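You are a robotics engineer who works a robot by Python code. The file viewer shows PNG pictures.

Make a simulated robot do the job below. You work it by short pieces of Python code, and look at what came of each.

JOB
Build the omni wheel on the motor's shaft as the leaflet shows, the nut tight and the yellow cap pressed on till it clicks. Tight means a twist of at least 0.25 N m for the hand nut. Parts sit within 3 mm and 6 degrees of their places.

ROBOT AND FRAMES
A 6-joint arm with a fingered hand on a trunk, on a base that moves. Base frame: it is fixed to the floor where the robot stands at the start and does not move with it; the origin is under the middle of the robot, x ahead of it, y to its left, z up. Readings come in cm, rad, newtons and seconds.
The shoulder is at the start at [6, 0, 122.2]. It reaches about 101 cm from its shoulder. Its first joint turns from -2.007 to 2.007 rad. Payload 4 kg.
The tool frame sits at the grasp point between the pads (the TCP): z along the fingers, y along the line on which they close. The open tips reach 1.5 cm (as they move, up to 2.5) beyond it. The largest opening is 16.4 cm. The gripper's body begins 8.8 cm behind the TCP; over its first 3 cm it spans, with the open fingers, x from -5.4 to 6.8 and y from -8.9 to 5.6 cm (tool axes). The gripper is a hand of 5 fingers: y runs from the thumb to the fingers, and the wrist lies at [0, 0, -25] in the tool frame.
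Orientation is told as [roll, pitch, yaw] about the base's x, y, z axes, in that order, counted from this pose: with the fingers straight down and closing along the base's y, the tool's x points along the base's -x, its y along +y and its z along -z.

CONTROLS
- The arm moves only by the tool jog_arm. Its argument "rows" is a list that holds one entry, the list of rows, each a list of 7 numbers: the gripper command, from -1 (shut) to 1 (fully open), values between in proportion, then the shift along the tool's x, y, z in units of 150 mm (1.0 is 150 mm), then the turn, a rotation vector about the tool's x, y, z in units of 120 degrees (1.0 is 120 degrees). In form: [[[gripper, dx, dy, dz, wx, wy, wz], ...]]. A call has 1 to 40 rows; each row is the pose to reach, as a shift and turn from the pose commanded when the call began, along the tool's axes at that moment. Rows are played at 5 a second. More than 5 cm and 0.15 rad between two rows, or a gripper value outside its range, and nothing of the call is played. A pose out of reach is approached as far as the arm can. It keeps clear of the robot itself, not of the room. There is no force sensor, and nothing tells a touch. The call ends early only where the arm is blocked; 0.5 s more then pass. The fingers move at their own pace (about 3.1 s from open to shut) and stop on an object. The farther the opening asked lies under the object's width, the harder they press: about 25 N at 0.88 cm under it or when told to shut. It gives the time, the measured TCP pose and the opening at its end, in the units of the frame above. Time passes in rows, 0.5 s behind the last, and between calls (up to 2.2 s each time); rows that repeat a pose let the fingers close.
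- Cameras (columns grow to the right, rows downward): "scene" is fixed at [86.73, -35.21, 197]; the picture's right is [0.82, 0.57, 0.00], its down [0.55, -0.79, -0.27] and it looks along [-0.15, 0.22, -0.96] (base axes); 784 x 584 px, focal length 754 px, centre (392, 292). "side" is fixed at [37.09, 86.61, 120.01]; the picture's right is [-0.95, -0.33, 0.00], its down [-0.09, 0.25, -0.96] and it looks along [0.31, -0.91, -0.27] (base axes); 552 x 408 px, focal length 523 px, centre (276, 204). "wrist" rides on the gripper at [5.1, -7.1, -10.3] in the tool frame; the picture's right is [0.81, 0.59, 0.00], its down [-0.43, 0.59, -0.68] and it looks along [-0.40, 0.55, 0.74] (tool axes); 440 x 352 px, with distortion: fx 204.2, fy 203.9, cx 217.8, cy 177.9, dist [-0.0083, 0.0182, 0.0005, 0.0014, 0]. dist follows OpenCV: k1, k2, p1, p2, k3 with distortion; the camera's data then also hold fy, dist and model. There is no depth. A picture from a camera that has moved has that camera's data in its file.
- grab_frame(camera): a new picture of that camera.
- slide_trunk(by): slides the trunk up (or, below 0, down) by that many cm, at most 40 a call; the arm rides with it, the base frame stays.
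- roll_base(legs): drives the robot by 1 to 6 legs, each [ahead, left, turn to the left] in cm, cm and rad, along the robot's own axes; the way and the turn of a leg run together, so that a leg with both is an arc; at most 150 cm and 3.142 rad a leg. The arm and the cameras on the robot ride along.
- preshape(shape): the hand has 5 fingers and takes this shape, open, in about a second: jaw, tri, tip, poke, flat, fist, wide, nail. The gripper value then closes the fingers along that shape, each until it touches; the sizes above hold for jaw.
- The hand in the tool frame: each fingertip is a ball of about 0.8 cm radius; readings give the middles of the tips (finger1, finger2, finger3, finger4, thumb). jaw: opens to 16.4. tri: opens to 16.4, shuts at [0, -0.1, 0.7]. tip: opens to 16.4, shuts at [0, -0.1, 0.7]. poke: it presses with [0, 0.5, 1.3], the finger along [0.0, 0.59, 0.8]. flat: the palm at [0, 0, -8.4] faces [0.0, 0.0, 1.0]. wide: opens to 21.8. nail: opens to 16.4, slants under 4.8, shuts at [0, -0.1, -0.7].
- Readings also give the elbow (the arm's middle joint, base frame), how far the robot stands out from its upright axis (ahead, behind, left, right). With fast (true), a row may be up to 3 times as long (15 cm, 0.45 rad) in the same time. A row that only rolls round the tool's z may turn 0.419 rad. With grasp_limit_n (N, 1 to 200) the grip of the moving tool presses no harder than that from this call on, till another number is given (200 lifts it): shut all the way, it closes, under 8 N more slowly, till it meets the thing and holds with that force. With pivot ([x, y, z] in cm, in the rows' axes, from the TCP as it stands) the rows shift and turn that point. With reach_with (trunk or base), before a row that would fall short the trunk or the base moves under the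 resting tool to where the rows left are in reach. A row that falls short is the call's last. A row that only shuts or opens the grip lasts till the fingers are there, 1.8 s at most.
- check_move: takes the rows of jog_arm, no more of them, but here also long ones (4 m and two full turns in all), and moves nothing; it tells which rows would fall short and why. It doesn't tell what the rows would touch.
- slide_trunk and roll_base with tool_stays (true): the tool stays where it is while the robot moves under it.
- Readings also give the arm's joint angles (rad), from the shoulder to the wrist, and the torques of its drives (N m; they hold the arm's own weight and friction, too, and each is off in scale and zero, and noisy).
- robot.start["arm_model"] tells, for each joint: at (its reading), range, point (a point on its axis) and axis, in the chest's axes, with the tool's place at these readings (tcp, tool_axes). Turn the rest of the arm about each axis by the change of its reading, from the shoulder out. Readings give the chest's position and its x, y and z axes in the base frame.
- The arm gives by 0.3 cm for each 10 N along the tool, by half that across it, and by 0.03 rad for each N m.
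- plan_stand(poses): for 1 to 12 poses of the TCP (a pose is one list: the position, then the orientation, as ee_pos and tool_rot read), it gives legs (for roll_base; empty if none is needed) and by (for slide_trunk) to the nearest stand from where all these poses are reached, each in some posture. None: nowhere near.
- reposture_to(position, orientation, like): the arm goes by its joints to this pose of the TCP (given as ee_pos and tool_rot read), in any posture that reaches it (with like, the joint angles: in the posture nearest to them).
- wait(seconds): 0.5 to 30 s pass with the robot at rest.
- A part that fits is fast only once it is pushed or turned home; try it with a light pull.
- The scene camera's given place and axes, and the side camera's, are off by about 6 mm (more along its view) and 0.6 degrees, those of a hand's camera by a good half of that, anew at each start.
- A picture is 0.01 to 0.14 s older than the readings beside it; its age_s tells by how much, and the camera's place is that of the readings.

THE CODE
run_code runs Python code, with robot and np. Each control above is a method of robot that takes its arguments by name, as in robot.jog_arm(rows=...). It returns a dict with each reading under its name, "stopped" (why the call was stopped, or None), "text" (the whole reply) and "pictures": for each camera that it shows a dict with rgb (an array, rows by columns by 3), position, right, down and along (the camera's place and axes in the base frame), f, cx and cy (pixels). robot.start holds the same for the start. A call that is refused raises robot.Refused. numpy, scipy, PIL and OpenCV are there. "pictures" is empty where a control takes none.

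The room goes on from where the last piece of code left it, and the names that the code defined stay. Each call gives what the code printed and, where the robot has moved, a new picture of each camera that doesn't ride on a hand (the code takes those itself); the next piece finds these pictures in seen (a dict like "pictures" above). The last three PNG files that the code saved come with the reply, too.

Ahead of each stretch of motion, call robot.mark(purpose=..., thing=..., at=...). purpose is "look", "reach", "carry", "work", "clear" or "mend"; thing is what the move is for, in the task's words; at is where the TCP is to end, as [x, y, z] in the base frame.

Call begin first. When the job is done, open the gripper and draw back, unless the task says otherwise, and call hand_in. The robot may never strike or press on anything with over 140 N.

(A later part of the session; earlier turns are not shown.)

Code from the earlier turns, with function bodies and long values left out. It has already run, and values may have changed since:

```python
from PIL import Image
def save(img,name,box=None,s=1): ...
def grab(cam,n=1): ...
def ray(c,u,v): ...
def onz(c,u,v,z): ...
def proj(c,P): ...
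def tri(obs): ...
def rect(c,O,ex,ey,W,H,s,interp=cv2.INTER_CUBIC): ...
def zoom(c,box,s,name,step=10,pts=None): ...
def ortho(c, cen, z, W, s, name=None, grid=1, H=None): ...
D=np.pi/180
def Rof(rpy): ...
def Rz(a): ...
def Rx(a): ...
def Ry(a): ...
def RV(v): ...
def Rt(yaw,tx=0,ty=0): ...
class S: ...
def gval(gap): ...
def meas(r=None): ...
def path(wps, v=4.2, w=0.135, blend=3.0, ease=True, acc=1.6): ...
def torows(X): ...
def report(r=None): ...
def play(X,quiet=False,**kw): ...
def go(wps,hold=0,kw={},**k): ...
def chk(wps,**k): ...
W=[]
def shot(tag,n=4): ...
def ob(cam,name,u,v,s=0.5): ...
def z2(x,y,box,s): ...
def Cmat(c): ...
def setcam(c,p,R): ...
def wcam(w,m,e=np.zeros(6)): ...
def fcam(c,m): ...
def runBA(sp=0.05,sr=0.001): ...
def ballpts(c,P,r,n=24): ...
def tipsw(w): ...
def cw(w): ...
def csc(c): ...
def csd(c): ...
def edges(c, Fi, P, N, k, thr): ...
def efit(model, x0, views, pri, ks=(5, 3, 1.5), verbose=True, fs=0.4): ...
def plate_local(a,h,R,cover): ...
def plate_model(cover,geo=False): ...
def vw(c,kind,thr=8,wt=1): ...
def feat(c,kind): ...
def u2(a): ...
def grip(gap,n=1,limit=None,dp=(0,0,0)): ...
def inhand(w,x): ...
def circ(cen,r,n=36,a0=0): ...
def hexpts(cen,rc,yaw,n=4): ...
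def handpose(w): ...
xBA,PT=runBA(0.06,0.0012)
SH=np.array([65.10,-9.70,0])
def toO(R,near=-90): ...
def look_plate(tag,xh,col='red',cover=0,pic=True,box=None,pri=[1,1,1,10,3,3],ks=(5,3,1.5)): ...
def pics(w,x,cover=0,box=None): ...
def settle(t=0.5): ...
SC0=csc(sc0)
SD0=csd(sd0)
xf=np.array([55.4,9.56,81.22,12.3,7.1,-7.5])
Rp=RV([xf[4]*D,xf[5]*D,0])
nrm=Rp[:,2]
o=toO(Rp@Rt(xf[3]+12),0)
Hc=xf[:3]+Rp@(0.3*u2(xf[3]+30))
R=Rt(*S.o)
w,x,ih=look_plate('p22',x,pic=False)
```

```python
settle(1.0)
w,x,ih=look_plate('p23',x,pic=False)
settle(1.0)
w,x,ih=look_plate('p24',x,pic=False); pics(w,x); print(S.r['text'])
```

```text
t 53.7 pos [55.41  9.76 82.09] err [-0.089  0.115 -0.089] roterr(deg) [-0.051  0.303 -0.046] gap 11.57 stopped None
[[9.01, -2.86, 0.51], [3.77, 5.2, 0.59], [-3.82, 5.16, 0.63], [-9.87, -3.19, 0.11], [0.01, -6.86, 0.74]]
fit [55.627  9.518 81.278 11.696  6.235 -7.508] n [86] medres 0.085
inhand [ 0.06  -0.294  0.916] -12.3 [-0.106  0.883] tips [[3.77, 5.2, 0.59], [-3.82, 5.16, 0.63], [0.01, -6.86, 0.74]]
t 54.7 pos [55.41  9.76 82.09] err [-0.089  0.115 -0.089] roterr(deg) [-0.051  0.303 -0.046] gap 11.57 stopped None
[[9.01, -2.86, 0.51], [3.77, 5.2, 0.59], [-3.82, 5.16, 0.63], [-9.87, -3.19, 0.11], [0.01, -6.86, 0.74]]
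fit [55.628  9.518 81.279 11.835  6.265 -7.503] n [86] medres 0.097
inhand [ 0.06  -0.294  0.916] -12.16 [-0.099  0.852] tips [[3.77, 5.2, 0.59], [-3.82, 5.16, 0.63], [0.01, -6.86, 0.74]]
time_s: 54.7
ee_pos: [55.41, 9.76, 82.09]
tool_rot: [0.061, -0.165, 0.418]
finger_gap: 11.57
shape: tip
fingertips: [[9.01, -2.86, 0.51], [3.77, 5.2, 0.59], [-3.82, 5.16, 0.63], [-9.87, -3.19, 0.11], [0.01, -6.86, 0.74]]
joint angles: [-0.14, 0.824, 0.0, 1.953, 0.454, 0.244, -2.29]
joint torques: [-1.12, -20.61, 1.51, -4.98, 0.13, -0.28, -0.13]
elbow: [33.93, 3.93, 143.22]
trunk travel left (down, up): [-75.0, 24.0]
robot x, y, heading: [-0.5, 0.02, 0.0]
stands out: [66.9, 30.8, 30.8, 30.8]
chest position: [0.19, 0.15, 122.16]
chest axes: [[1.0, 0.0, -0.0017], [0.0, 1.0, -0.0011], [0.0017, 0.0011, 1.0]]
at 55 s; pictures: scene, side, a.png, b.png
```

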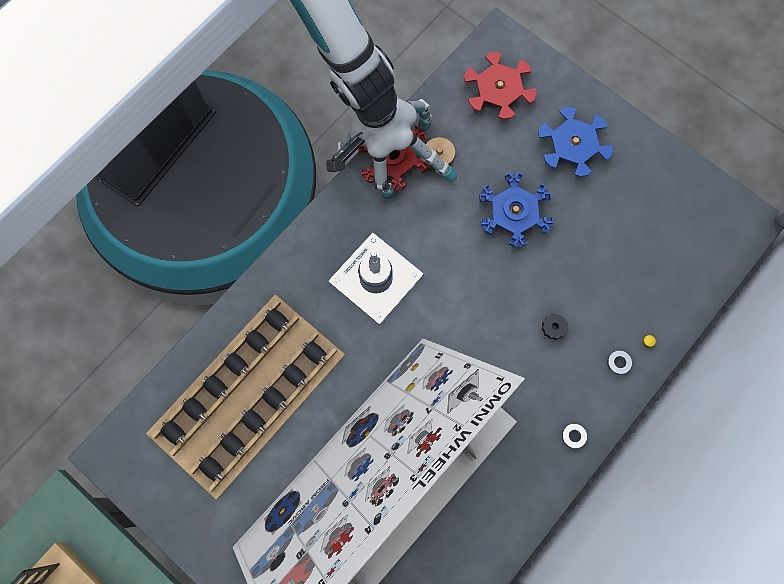

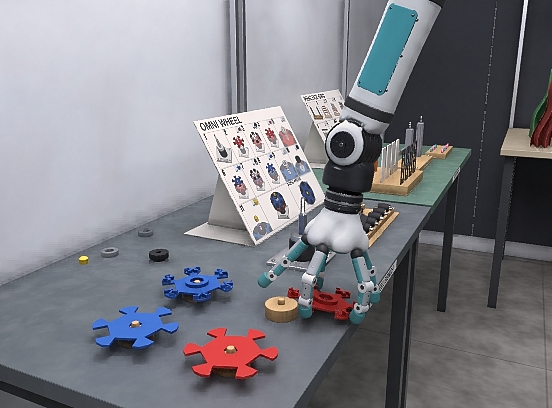

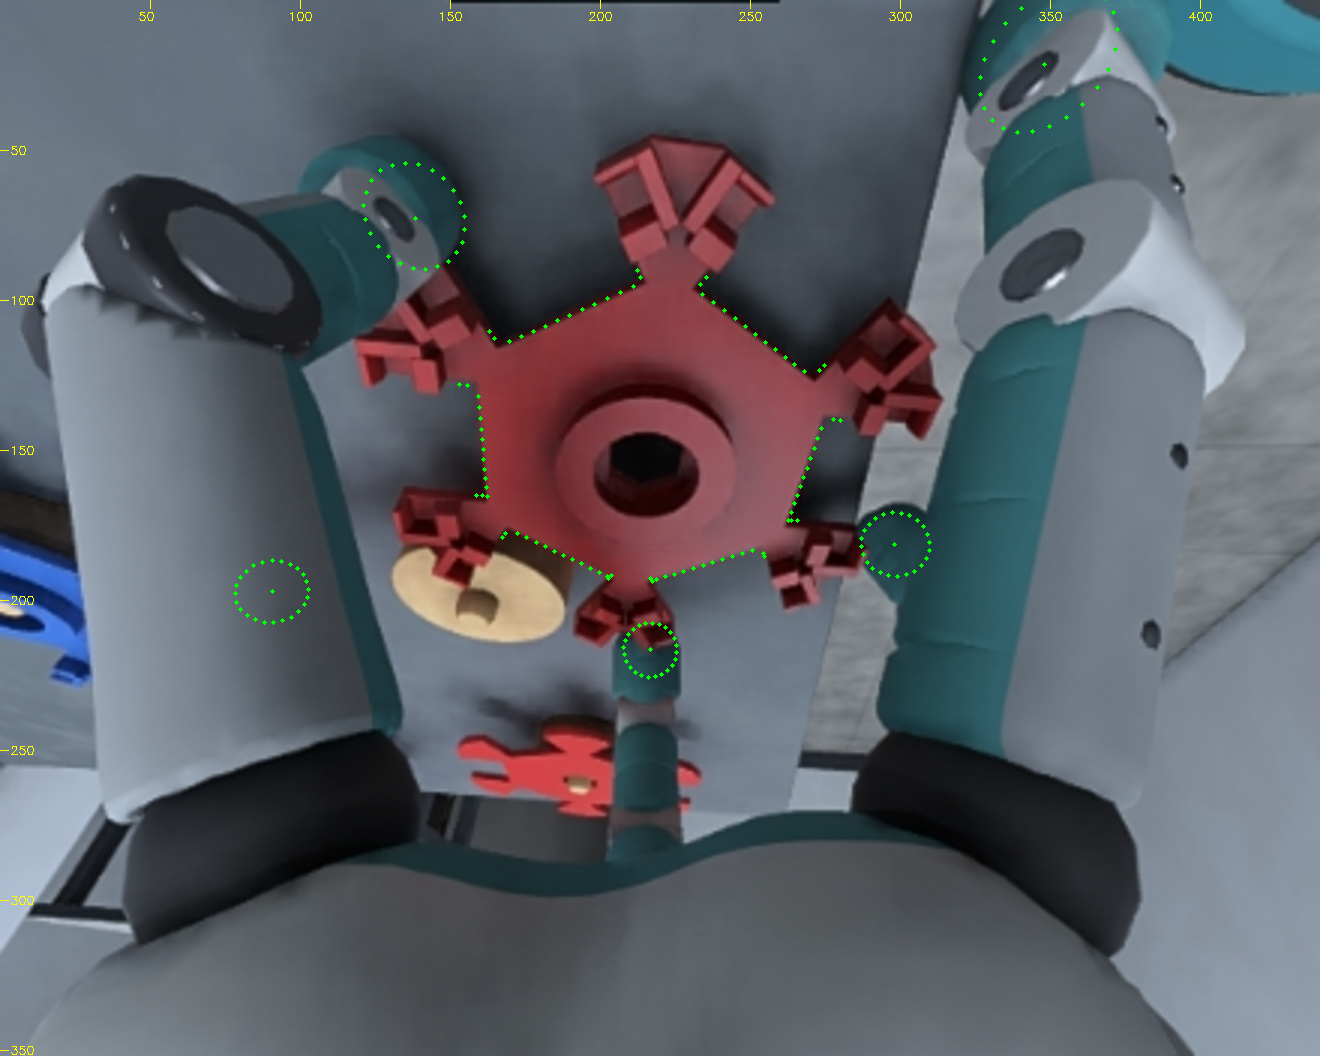

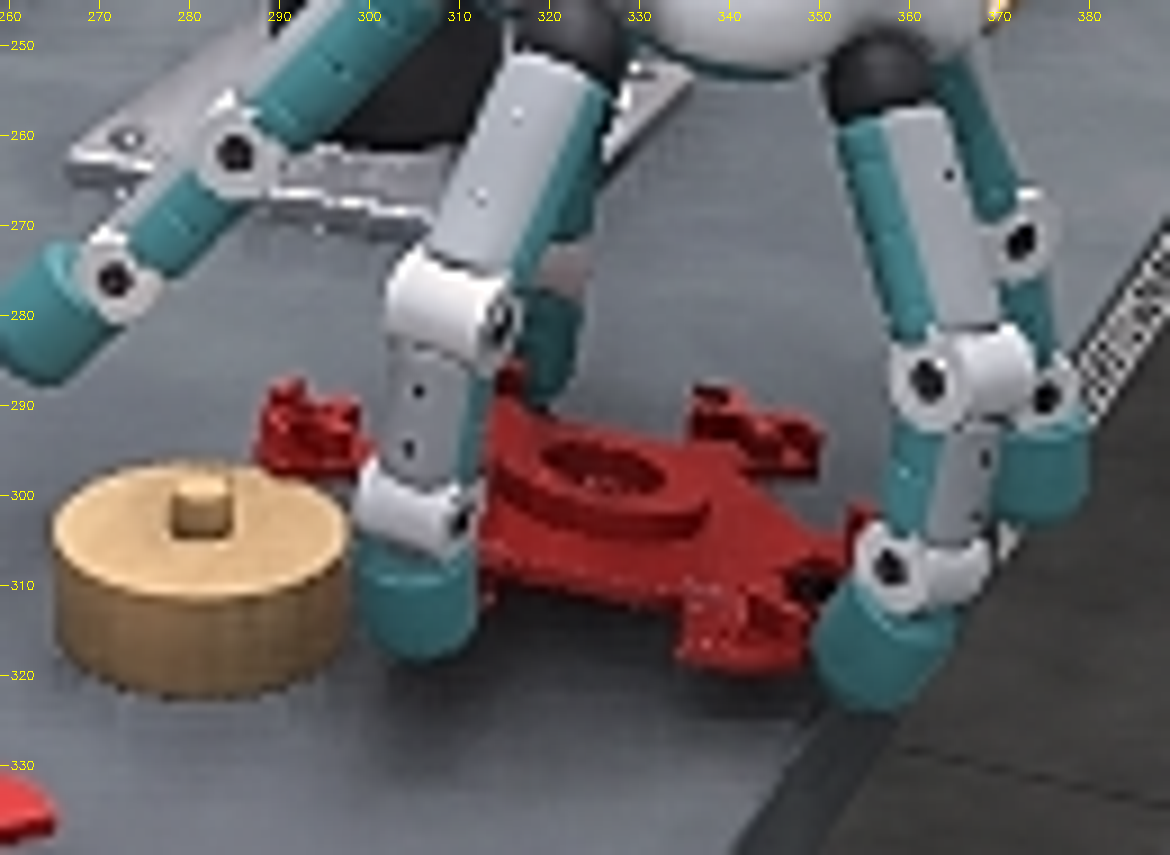

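```python
go([(S.p+[0,0,1.2],S.o,S.g,0.4)])
w,x,ih=look_plate('p25',[0.06,-.29,.92,-12.2],pic=False)
settle(1.0)
w,x,ih=look_plate('p26',x,pic=False); pics(w,x)
```

```text
t 55.8 pos [55.5   9.79 83.31] err [ 0.001  0.145 -0.069] roterr(deg) [0.047 0.221 0.021] gap 11.57 stopped None
fit [55.745  9.506 82.361 11.625  6.457 -7.285] n [86] medres 0.107
inhand [ 0.055 -0.321  0.936] -12.4 [-0.283  0.602] tips [[3.77, 5.2, 0.59], [-3.87, 5.14, 0.72], [0.03, -6.85, 0.73]]
t 56.8 pos [55.51  9.8  83.29] err [ 0.011  0.155 -0.089] roterr(deg) [0.093 0.117 0.021] gap 11.57 stopped None
[[8.9, -2.92, 0.54], [3.77, 5.2, 0.59], [-3.87, 5.14, 0.72], [-9.87, -3.19, 0.11], [0.03, -6.85, 0.73]]
fit [55.754  9.514 82.343 11.777  6.494 -7.367] n [85] medres 0.099
inhand [ 0.054 -0.32   0.94 ] -12.27 [-0.252  0.6  ] tips [[3.77, 5.2, 0.59], [-3.87, 5.14, 0.72], [0.03, -6.85, 0.73]]
at 57 s; pictures: scene, side, a.png, b.png
```

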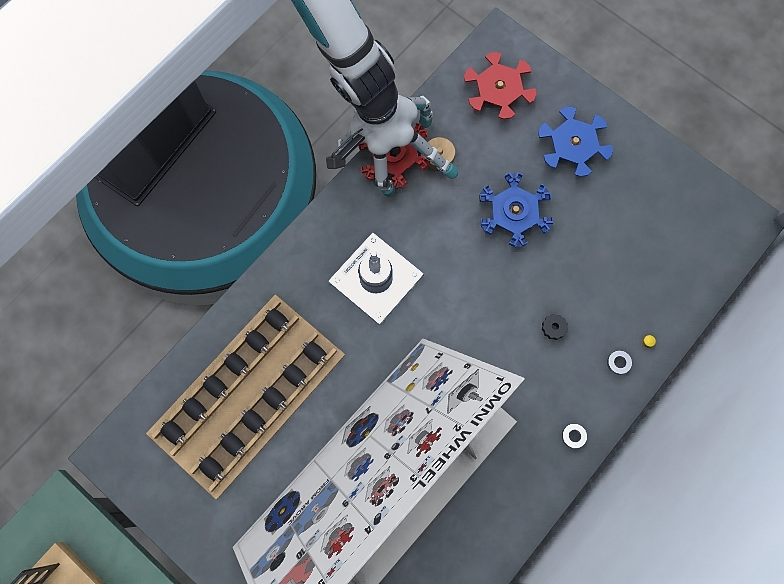

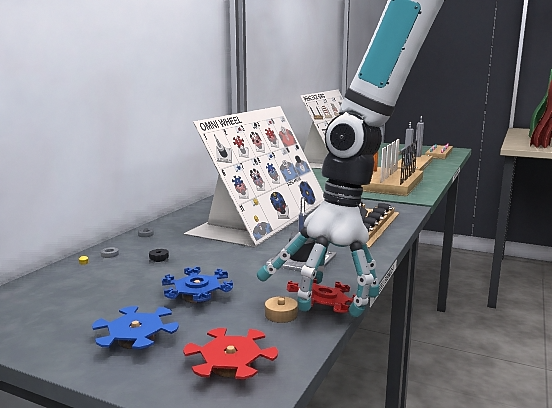

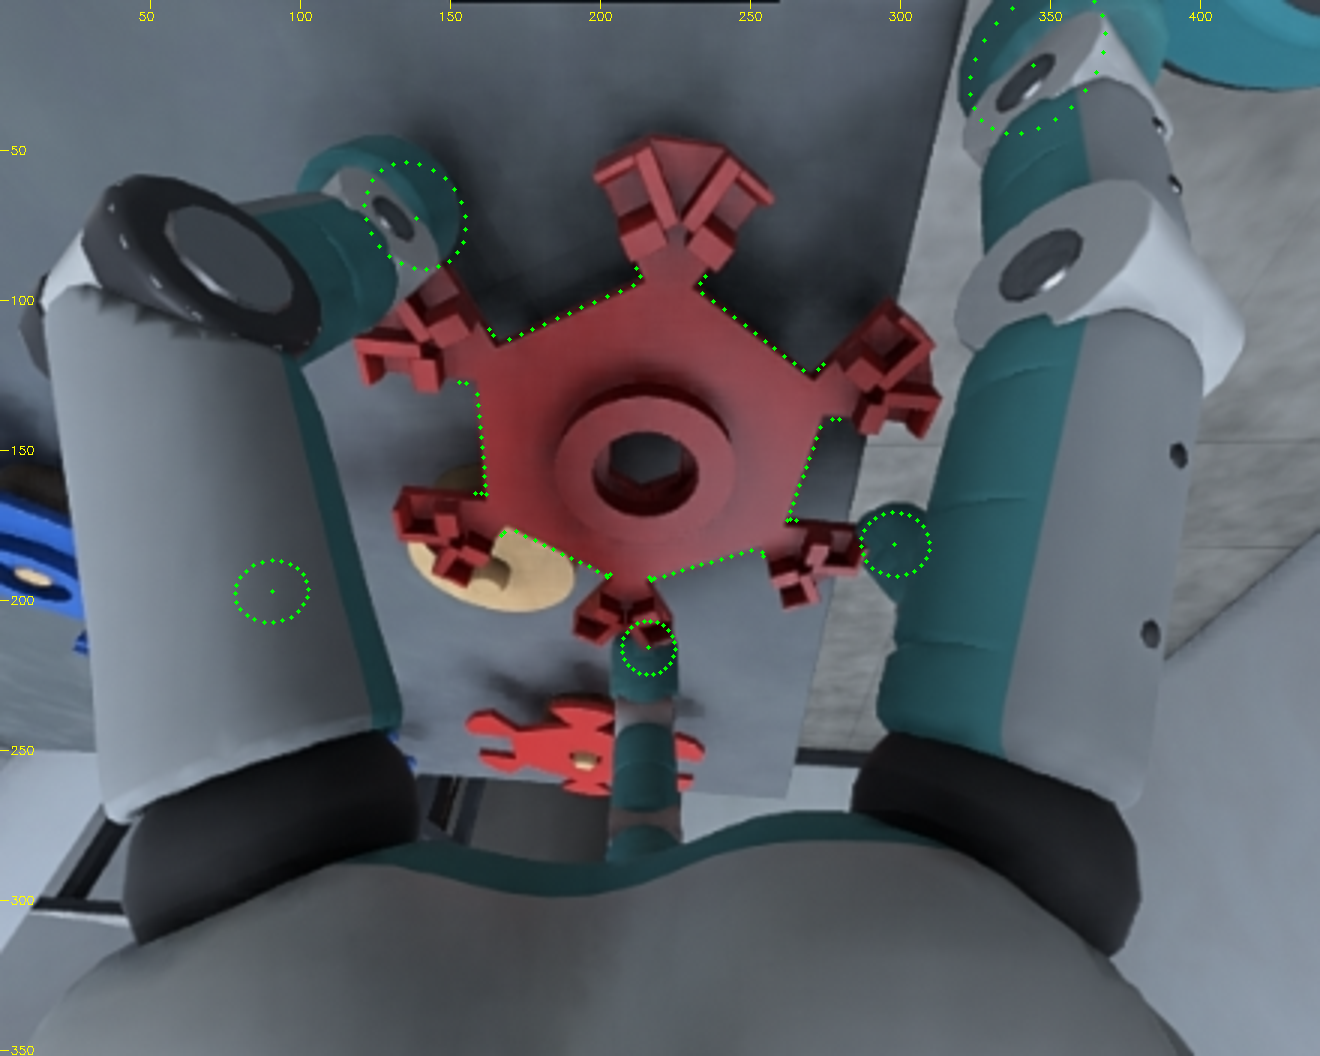

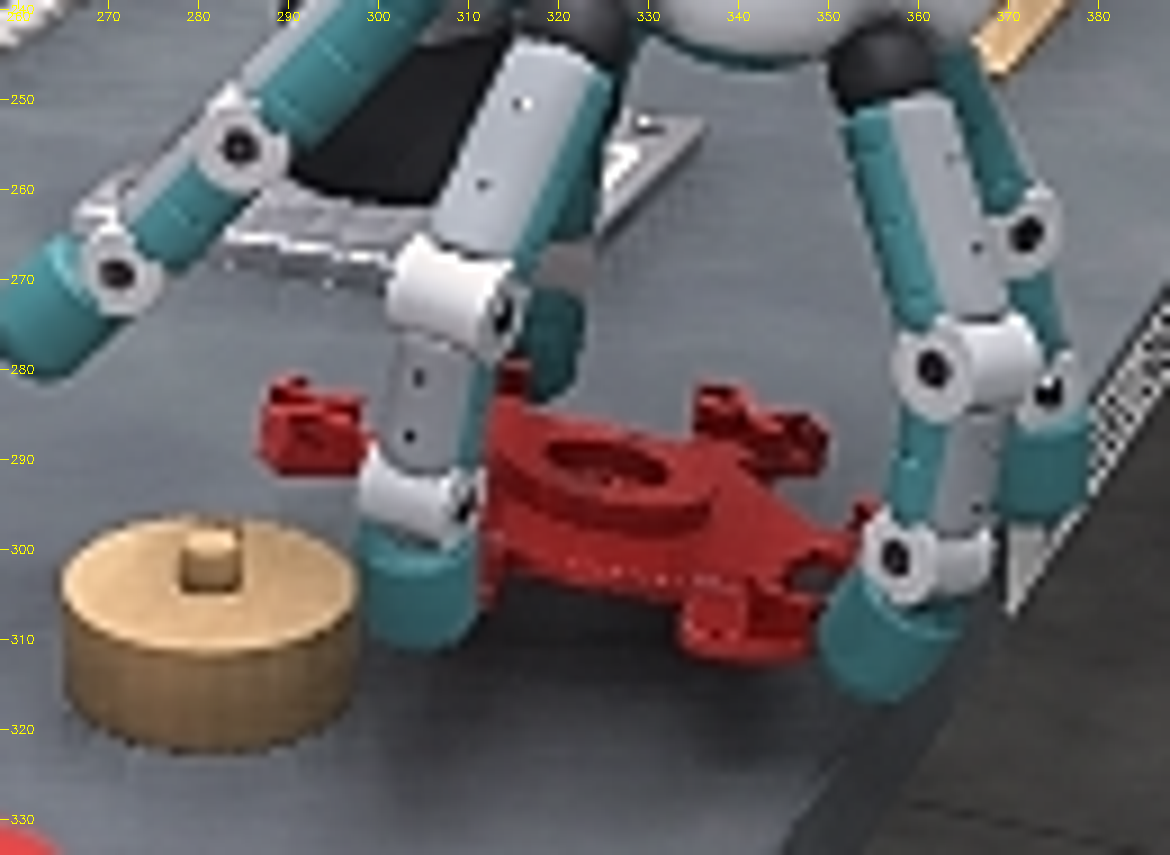

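```python
yw=-6.15+12.3
tp=SH-Rt(yw)@np.array([.054,-.32,0]); print(tp)
robot.mark(purpose='carry',thing='red cradle plate',at=[tp[0],tp[1],86.9])
g=S.g
go([((58.5,8,90),(18,-1,-3),g),((62,2,96.3),(11,0,0),g),(tp+[0,0,96.3],(yw,0,0),g),(tp+[0,0,94.8],(yw,0,0),g,1.0)],blend=2.5,v=3.0,acc=1.0)
w,x,ih=look_plate('p27',[0.054,-.32,.94,-12.3],pic=False)
c=cw(w); top=np.array([*SH[:2],93.1])
zoom(c,(120,20,320,220),6,'a.png',pts=np.vstack([proj(c,plate_model(0)(x,c)[0]),proj(c,circ(top,.45,12)[0]),proj(c,np.array([PT[k]+[0,0,.12] for k in ['mA','mB','mC','mD','sA','sB','sC','sD']]))]))
c=csd(w['side']); zoom(c,(255,160,355,245),11,'b.png')
```

```text
[65.119 -9.376  0.   ]
t 59.9 pos [65.27 -9.33 94.68] err [ 0.151  0.046 -0.12 ] roterr(deg) [-0.234  0.032 -0.019] gap 11.52 stopped None
fit [65.293 -9.688 93.714 -6.373 -0.556 -0.156] n [88] medres 0.068
inhand [ 0.027 -0.324  0.991] -12.52 [0.127 0.235] tips [[3.77, 5.2, 0.59], [-3.77, 5.15, 0.68], [0.03, -6.85, 0.73]]
at 60 s; pictures: scene, side, a.png, b.png
```

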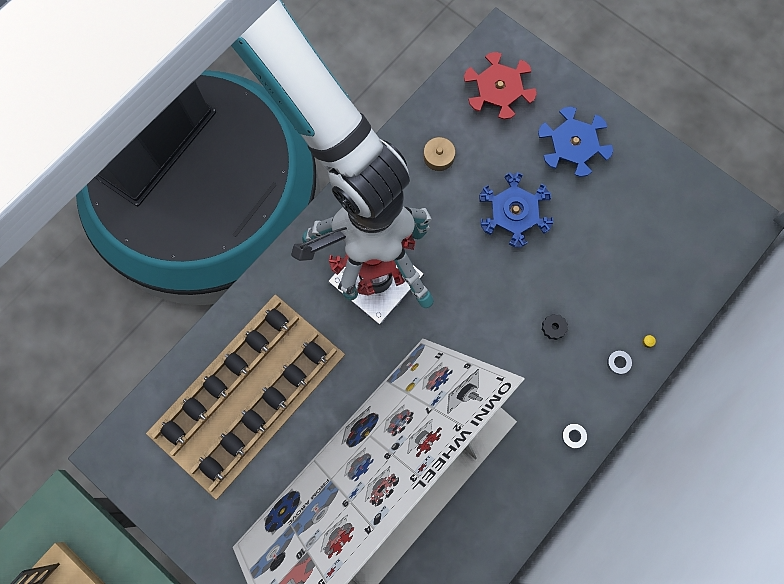

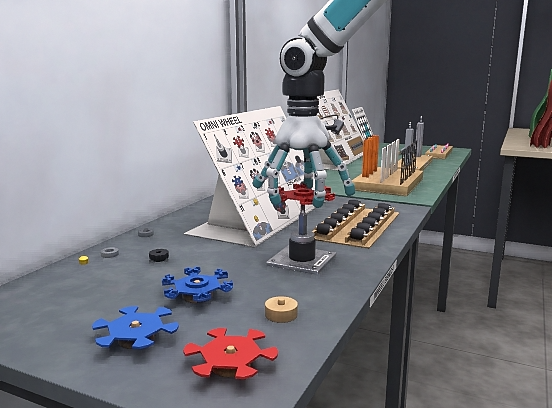

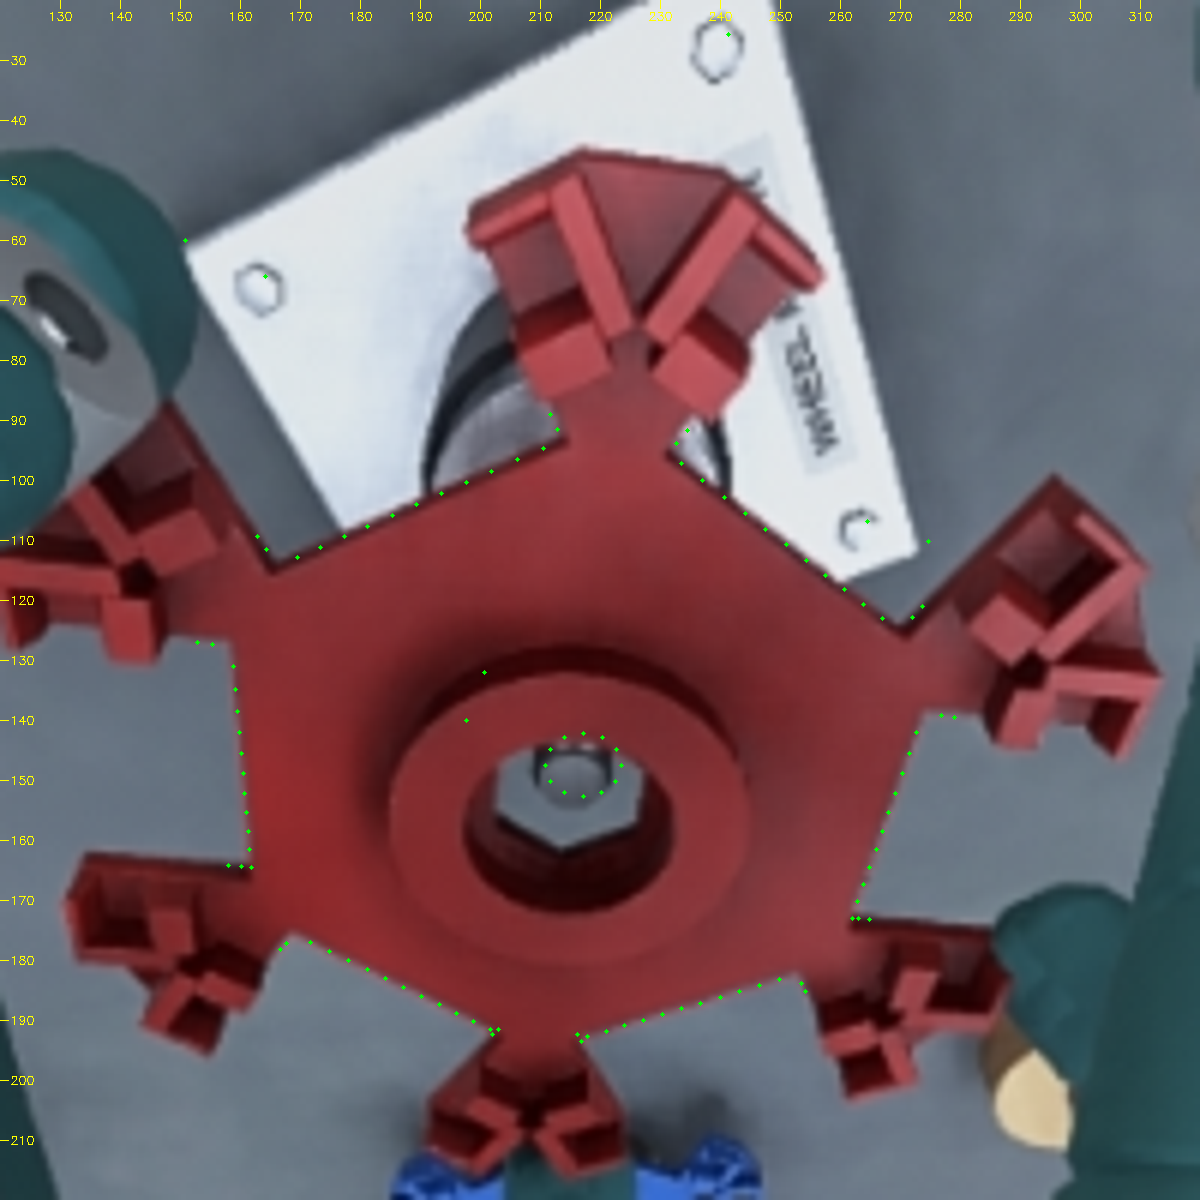

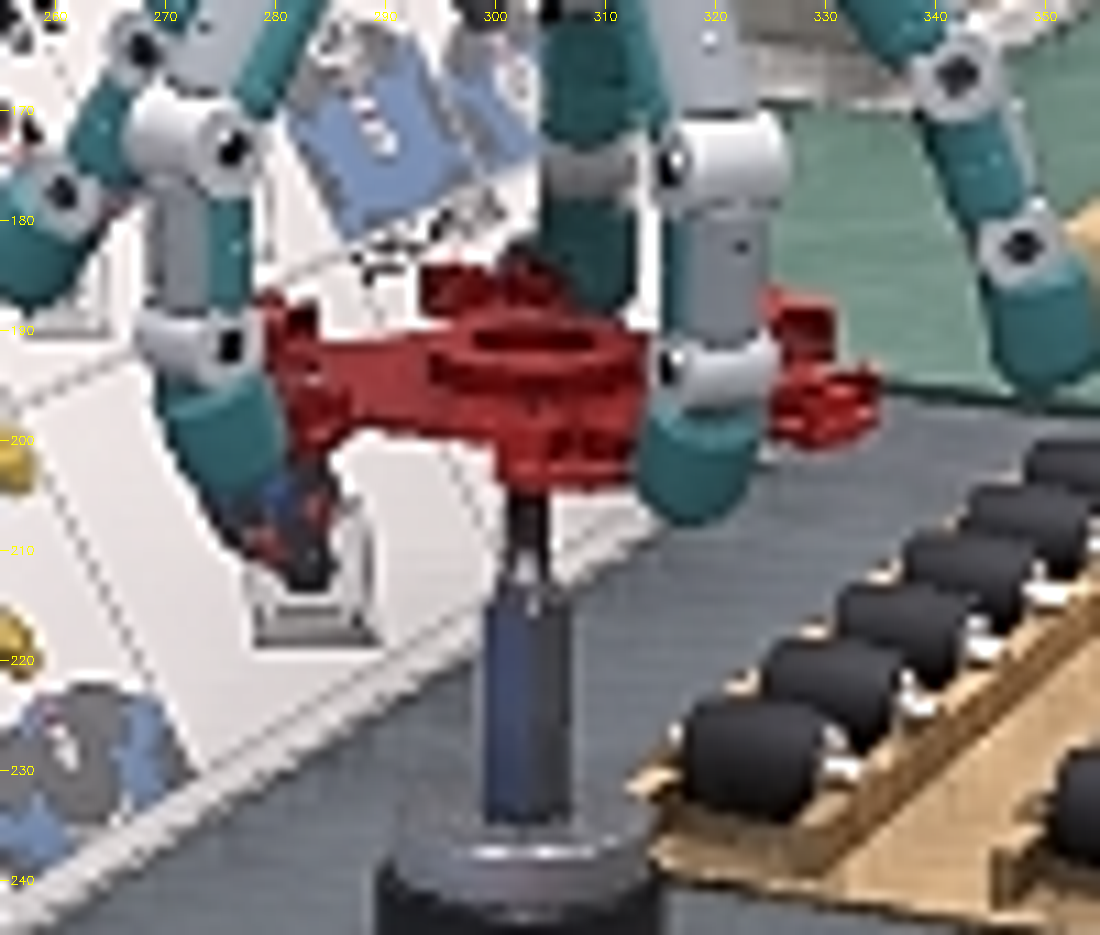

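```python
c=cw(w); s=onz(c,215.4,149.5,93.1); print(s,x[:3])
for k,uv in {'sC':(163.3,68.2),'sD':(239.3,28.6),'sA':(263.2,108)}.items(): print(k,onz(c,*uv,80.83)-PT[k])
d=s-x[:3]; d[2]=0; print(d)
go([(S.p+d+[0,0,-0.6],S.o+[.3,0,0],S.g,1.0),(S.p+d+[0,0,-3.0],S.o+[.3,0,0],S.g,1.0)],blend=0.3)
w,x,ih=look_plate('p28',[0.03,-.32,.98,-12.5],pic=False)
c=cw(w); 
zoom(c,(170,110,260,200),12,'a.png',pts=np.vstack([proj(c,circ([*x[:2],93.1],.45,12)[0]),proj(c,hexpts(x[:3],.95,x[3]))]))
```

```text
[65.295 -9.614 93.1  ] [65.293 -9.688 93.714]
sC [0.224 0.126 0.117]
sD [0.267 0.114 0.119]
sA [0.195 0.061 0.116]
[0.002 0.074 0.   ]
t 60.9 pos [65.18 -9.28 91.86] err [0.059 0.022 0.06 ] roterr(deg) [-0.234  0.032 -0.319] gap 11.53 stopped None
fit [65.142 -9.613 90.901 -6.461 -0.58  -0.072] n [88] medres 0.086
inhand [ 0.032 -0.331  0.988] -12.54 [0.101 0.246] tips [[3.78, 5.08, 0.71], [-3.77, 5.15, 0.68], [0.03, -6.85, 0.73]]
at 61 s; pictures: scene, side, a.png
```

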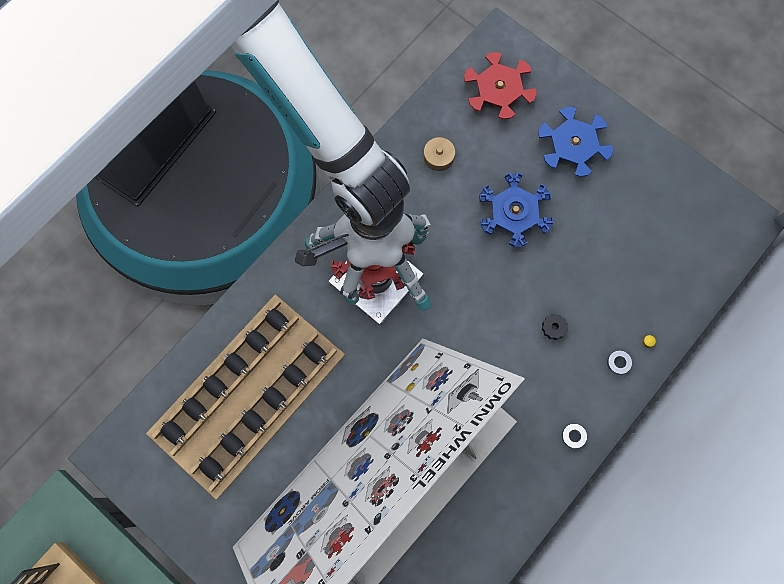

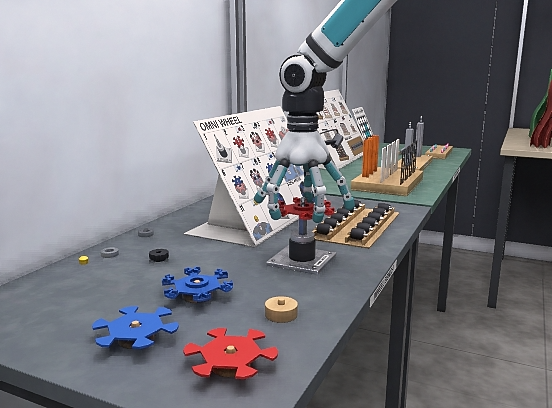

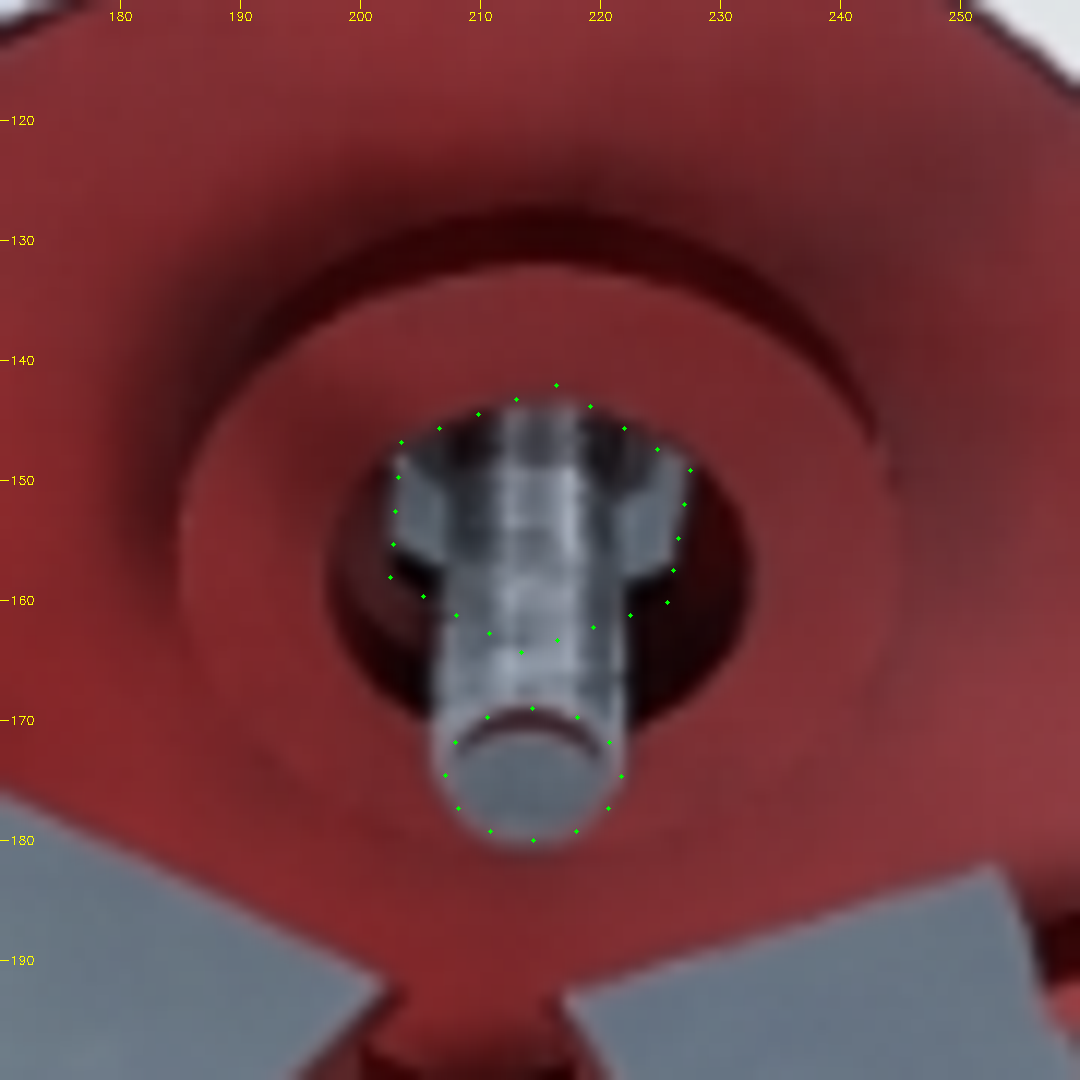

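```python
go([(S.p+[0.0,0.02,-2.3],S.o+[.3,0,0],S.g,0.7)])
w,x,ih=look_plate('p29',[0.03,-.33,.99,-12.5],pic=False)
if abs(ih[0][2]-.99)<0.12 and np.abs(ih[2]).max()<1.5:
    go([(np.r_[S.p[:2],86.95],S.o,S.g,0.9)])
    w,x,ih=look_plate('p30',[0.03,-.33,.99,-12.5],pic=False); print(S.r['joint torques'],S.log[-2][3]['joint torques'])
pics(w,x)
```

```text
t 62.2 pos [65.25 -9.34 89.52] err [ 0.129 -0.058  0.02 ] roterr(deg) [-0.033  0.285 -0.104] gap 11.87 stopped None
fit [65.279 -9.557 88.549 -5.93  -0.182  0.105] n [85] medres 0.087
inhand [-0.018 -0.31   0.971] -12.59 [0.165 0.199] tips [[3.79, 5.16, 0.68], [-3.77, 5.15, 0.68], [0.02, -6.74, 0.69]]
t 63.0 pos [65.27 -9.22 87.04] err [0.149 0.062 0.09 ] roterr(deg) [-0.033  0.285 -0.104] gap 12.5 stopped None
fit [65.292 -9.515 86.174 -5.846 -0.676  0.041] n [81] medres 0.101
inhand [-0.038 -0.306  0.913] -12.48 [0.148 0.689] tips [[3.82, 5.07, 0.7], [-3.77, 5.15, 0.68], [0.02, -6.74, 0.69]]
[0.57, -23.52, 1.62, -6.07, -0.3, 0.16, -0.1] [0.44, -23.95, 1.78, -6.44, -0.33, 0.23, -0.07]
at 63 s; pictures: scene, side, a.png, b.png
```

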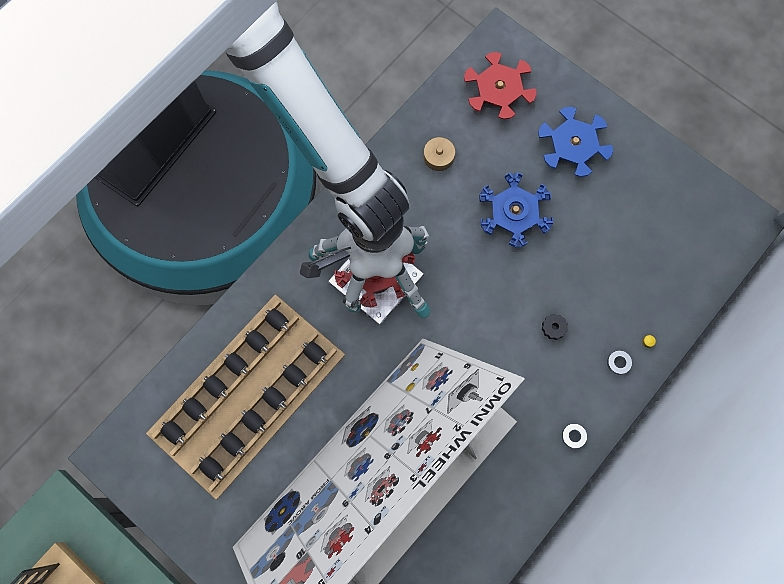

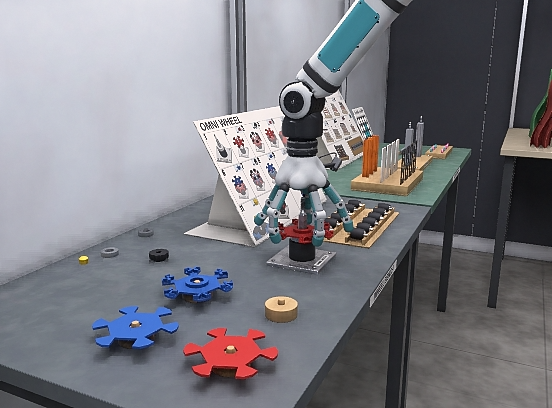

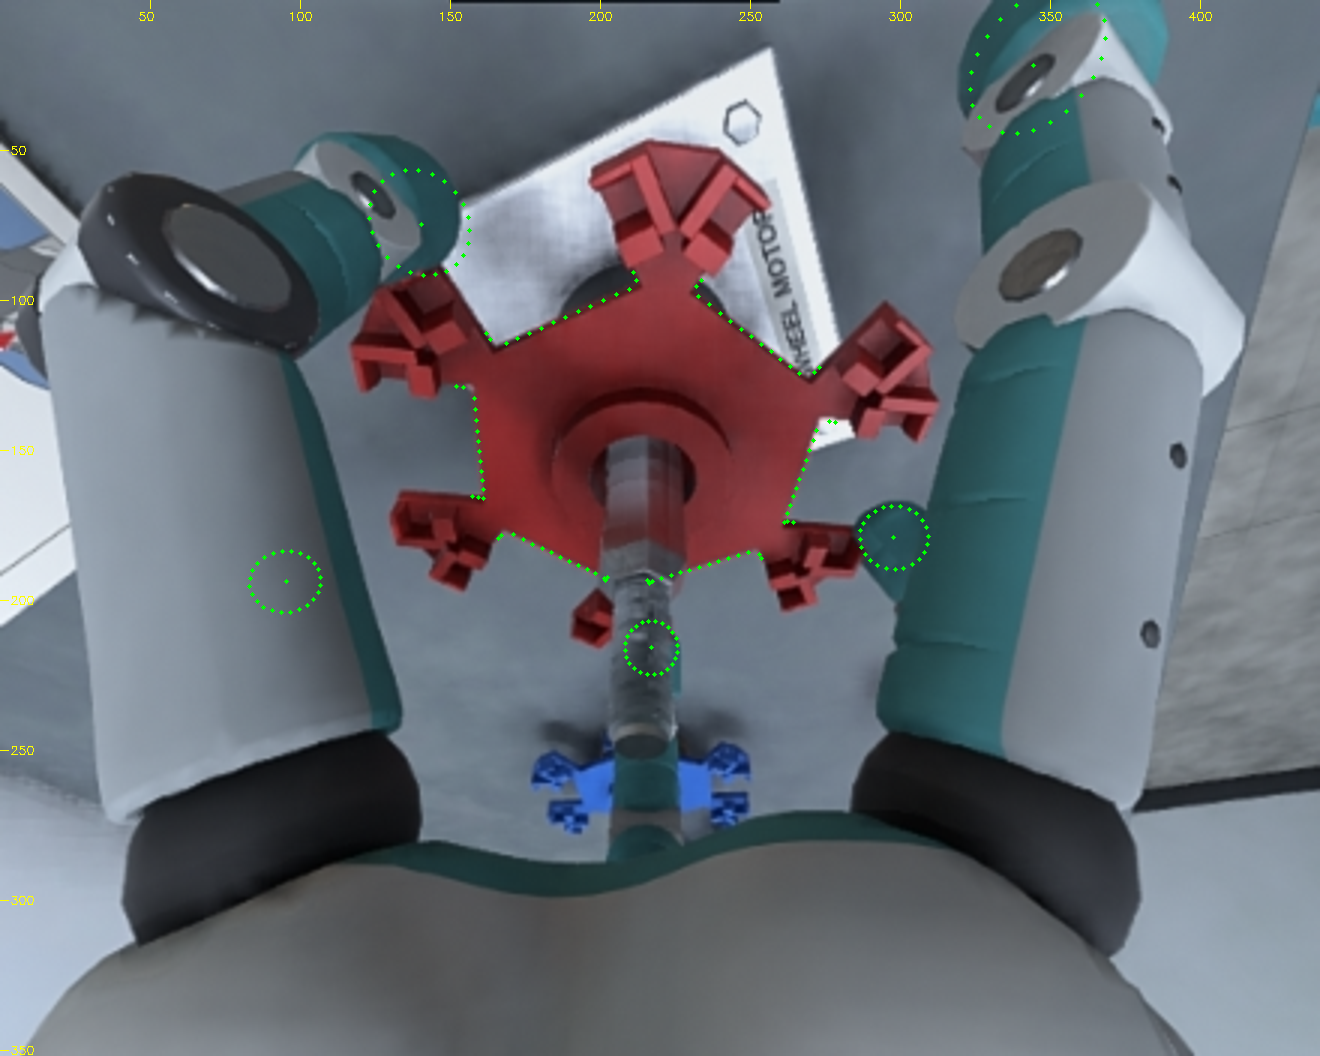

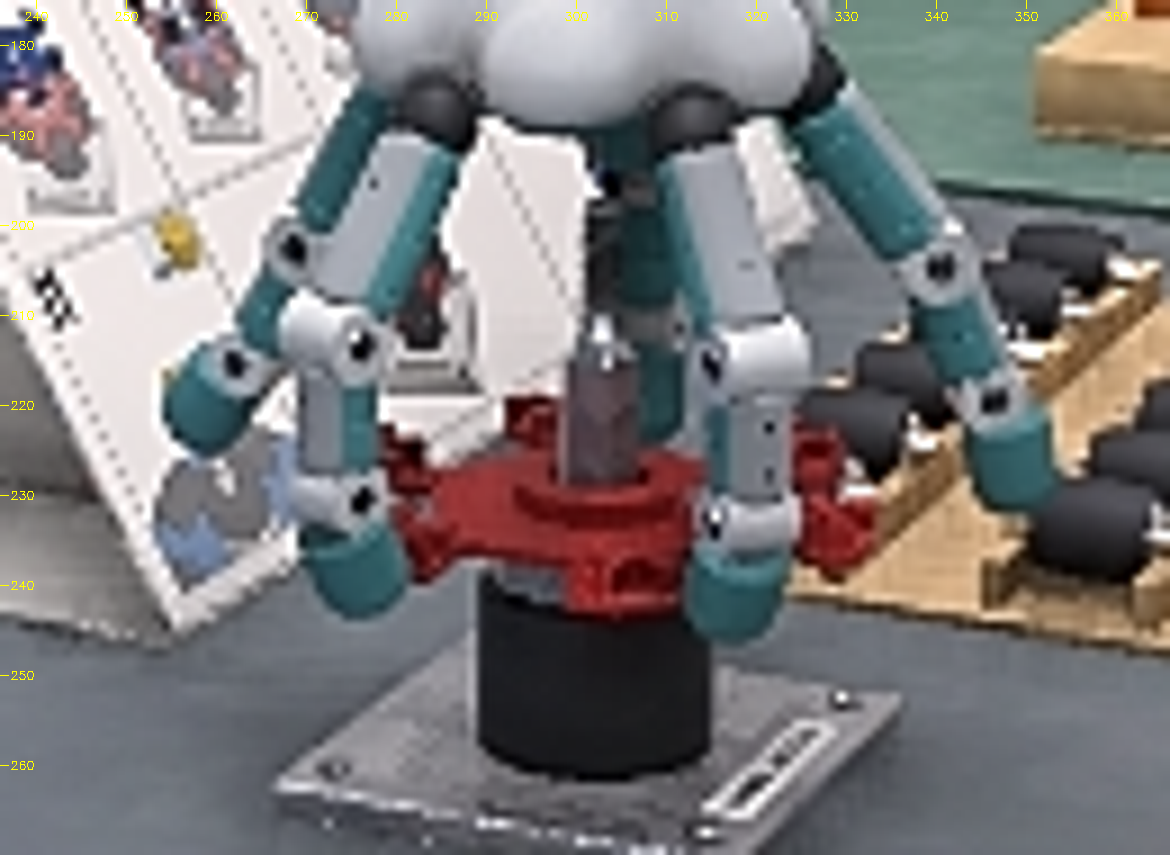

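```python
robot.mark(purpose='clear',thing='red cradle plate',at=[S.p[0],S.p[1],96.0])
grip(13.6,1,12)
w,x,ih=look_plate('p31',x,pic=False); XRL=x.copy()
a=ortho(SC0,(59,-36),81.85,34,42,None,H=20); Image.fromarray(a).save('a.png')
LF=[tri([(SC0,*a),(SD0,*b)])[0] for a,b in [((524.5,378.5),(193,121)),((423,338.5),(255,245)),((232.5,547),(327,200))]]
print(LF)
zoom(W[1],(110,40,270,190),8,'b.png')
zoom(W[2],(0,0,150,120),9,'c.png')
```

```text
t 64.5 pos [64.99 -9.32 86.95] err [-0.131 -0.038  0.   ] roterr(deg) [ 0.117  0.475 -0.047] gap 13.54 stopped None
[[10.83, -3.58, -0.78], [4.33, 6.12, 0.73], [-4.42, 6.13, 0.68], [-10.54, -3.48, -0.48], [0.02, -7.56, 0.64]]
fit [65.237 -9.507 85.936 -4.837 -0.113  0.275] n [81] medres 0.08
inhand [-0.14  -0.255  1.075] -11.51 [0.074 0.199] tips [[4.33, 6.12, 0.73], [-4.42, 6.13, 0.68], [0.02, -7.56, 0.64]]
[array([ 91.875, -15.728, 106.43 ]), array([ 76.899, -13.672,  80.363]), array([ 71.161, -55.354,  80.324])]
at 65 s; pictures: scene, side, a.png, b.png, c.png
```

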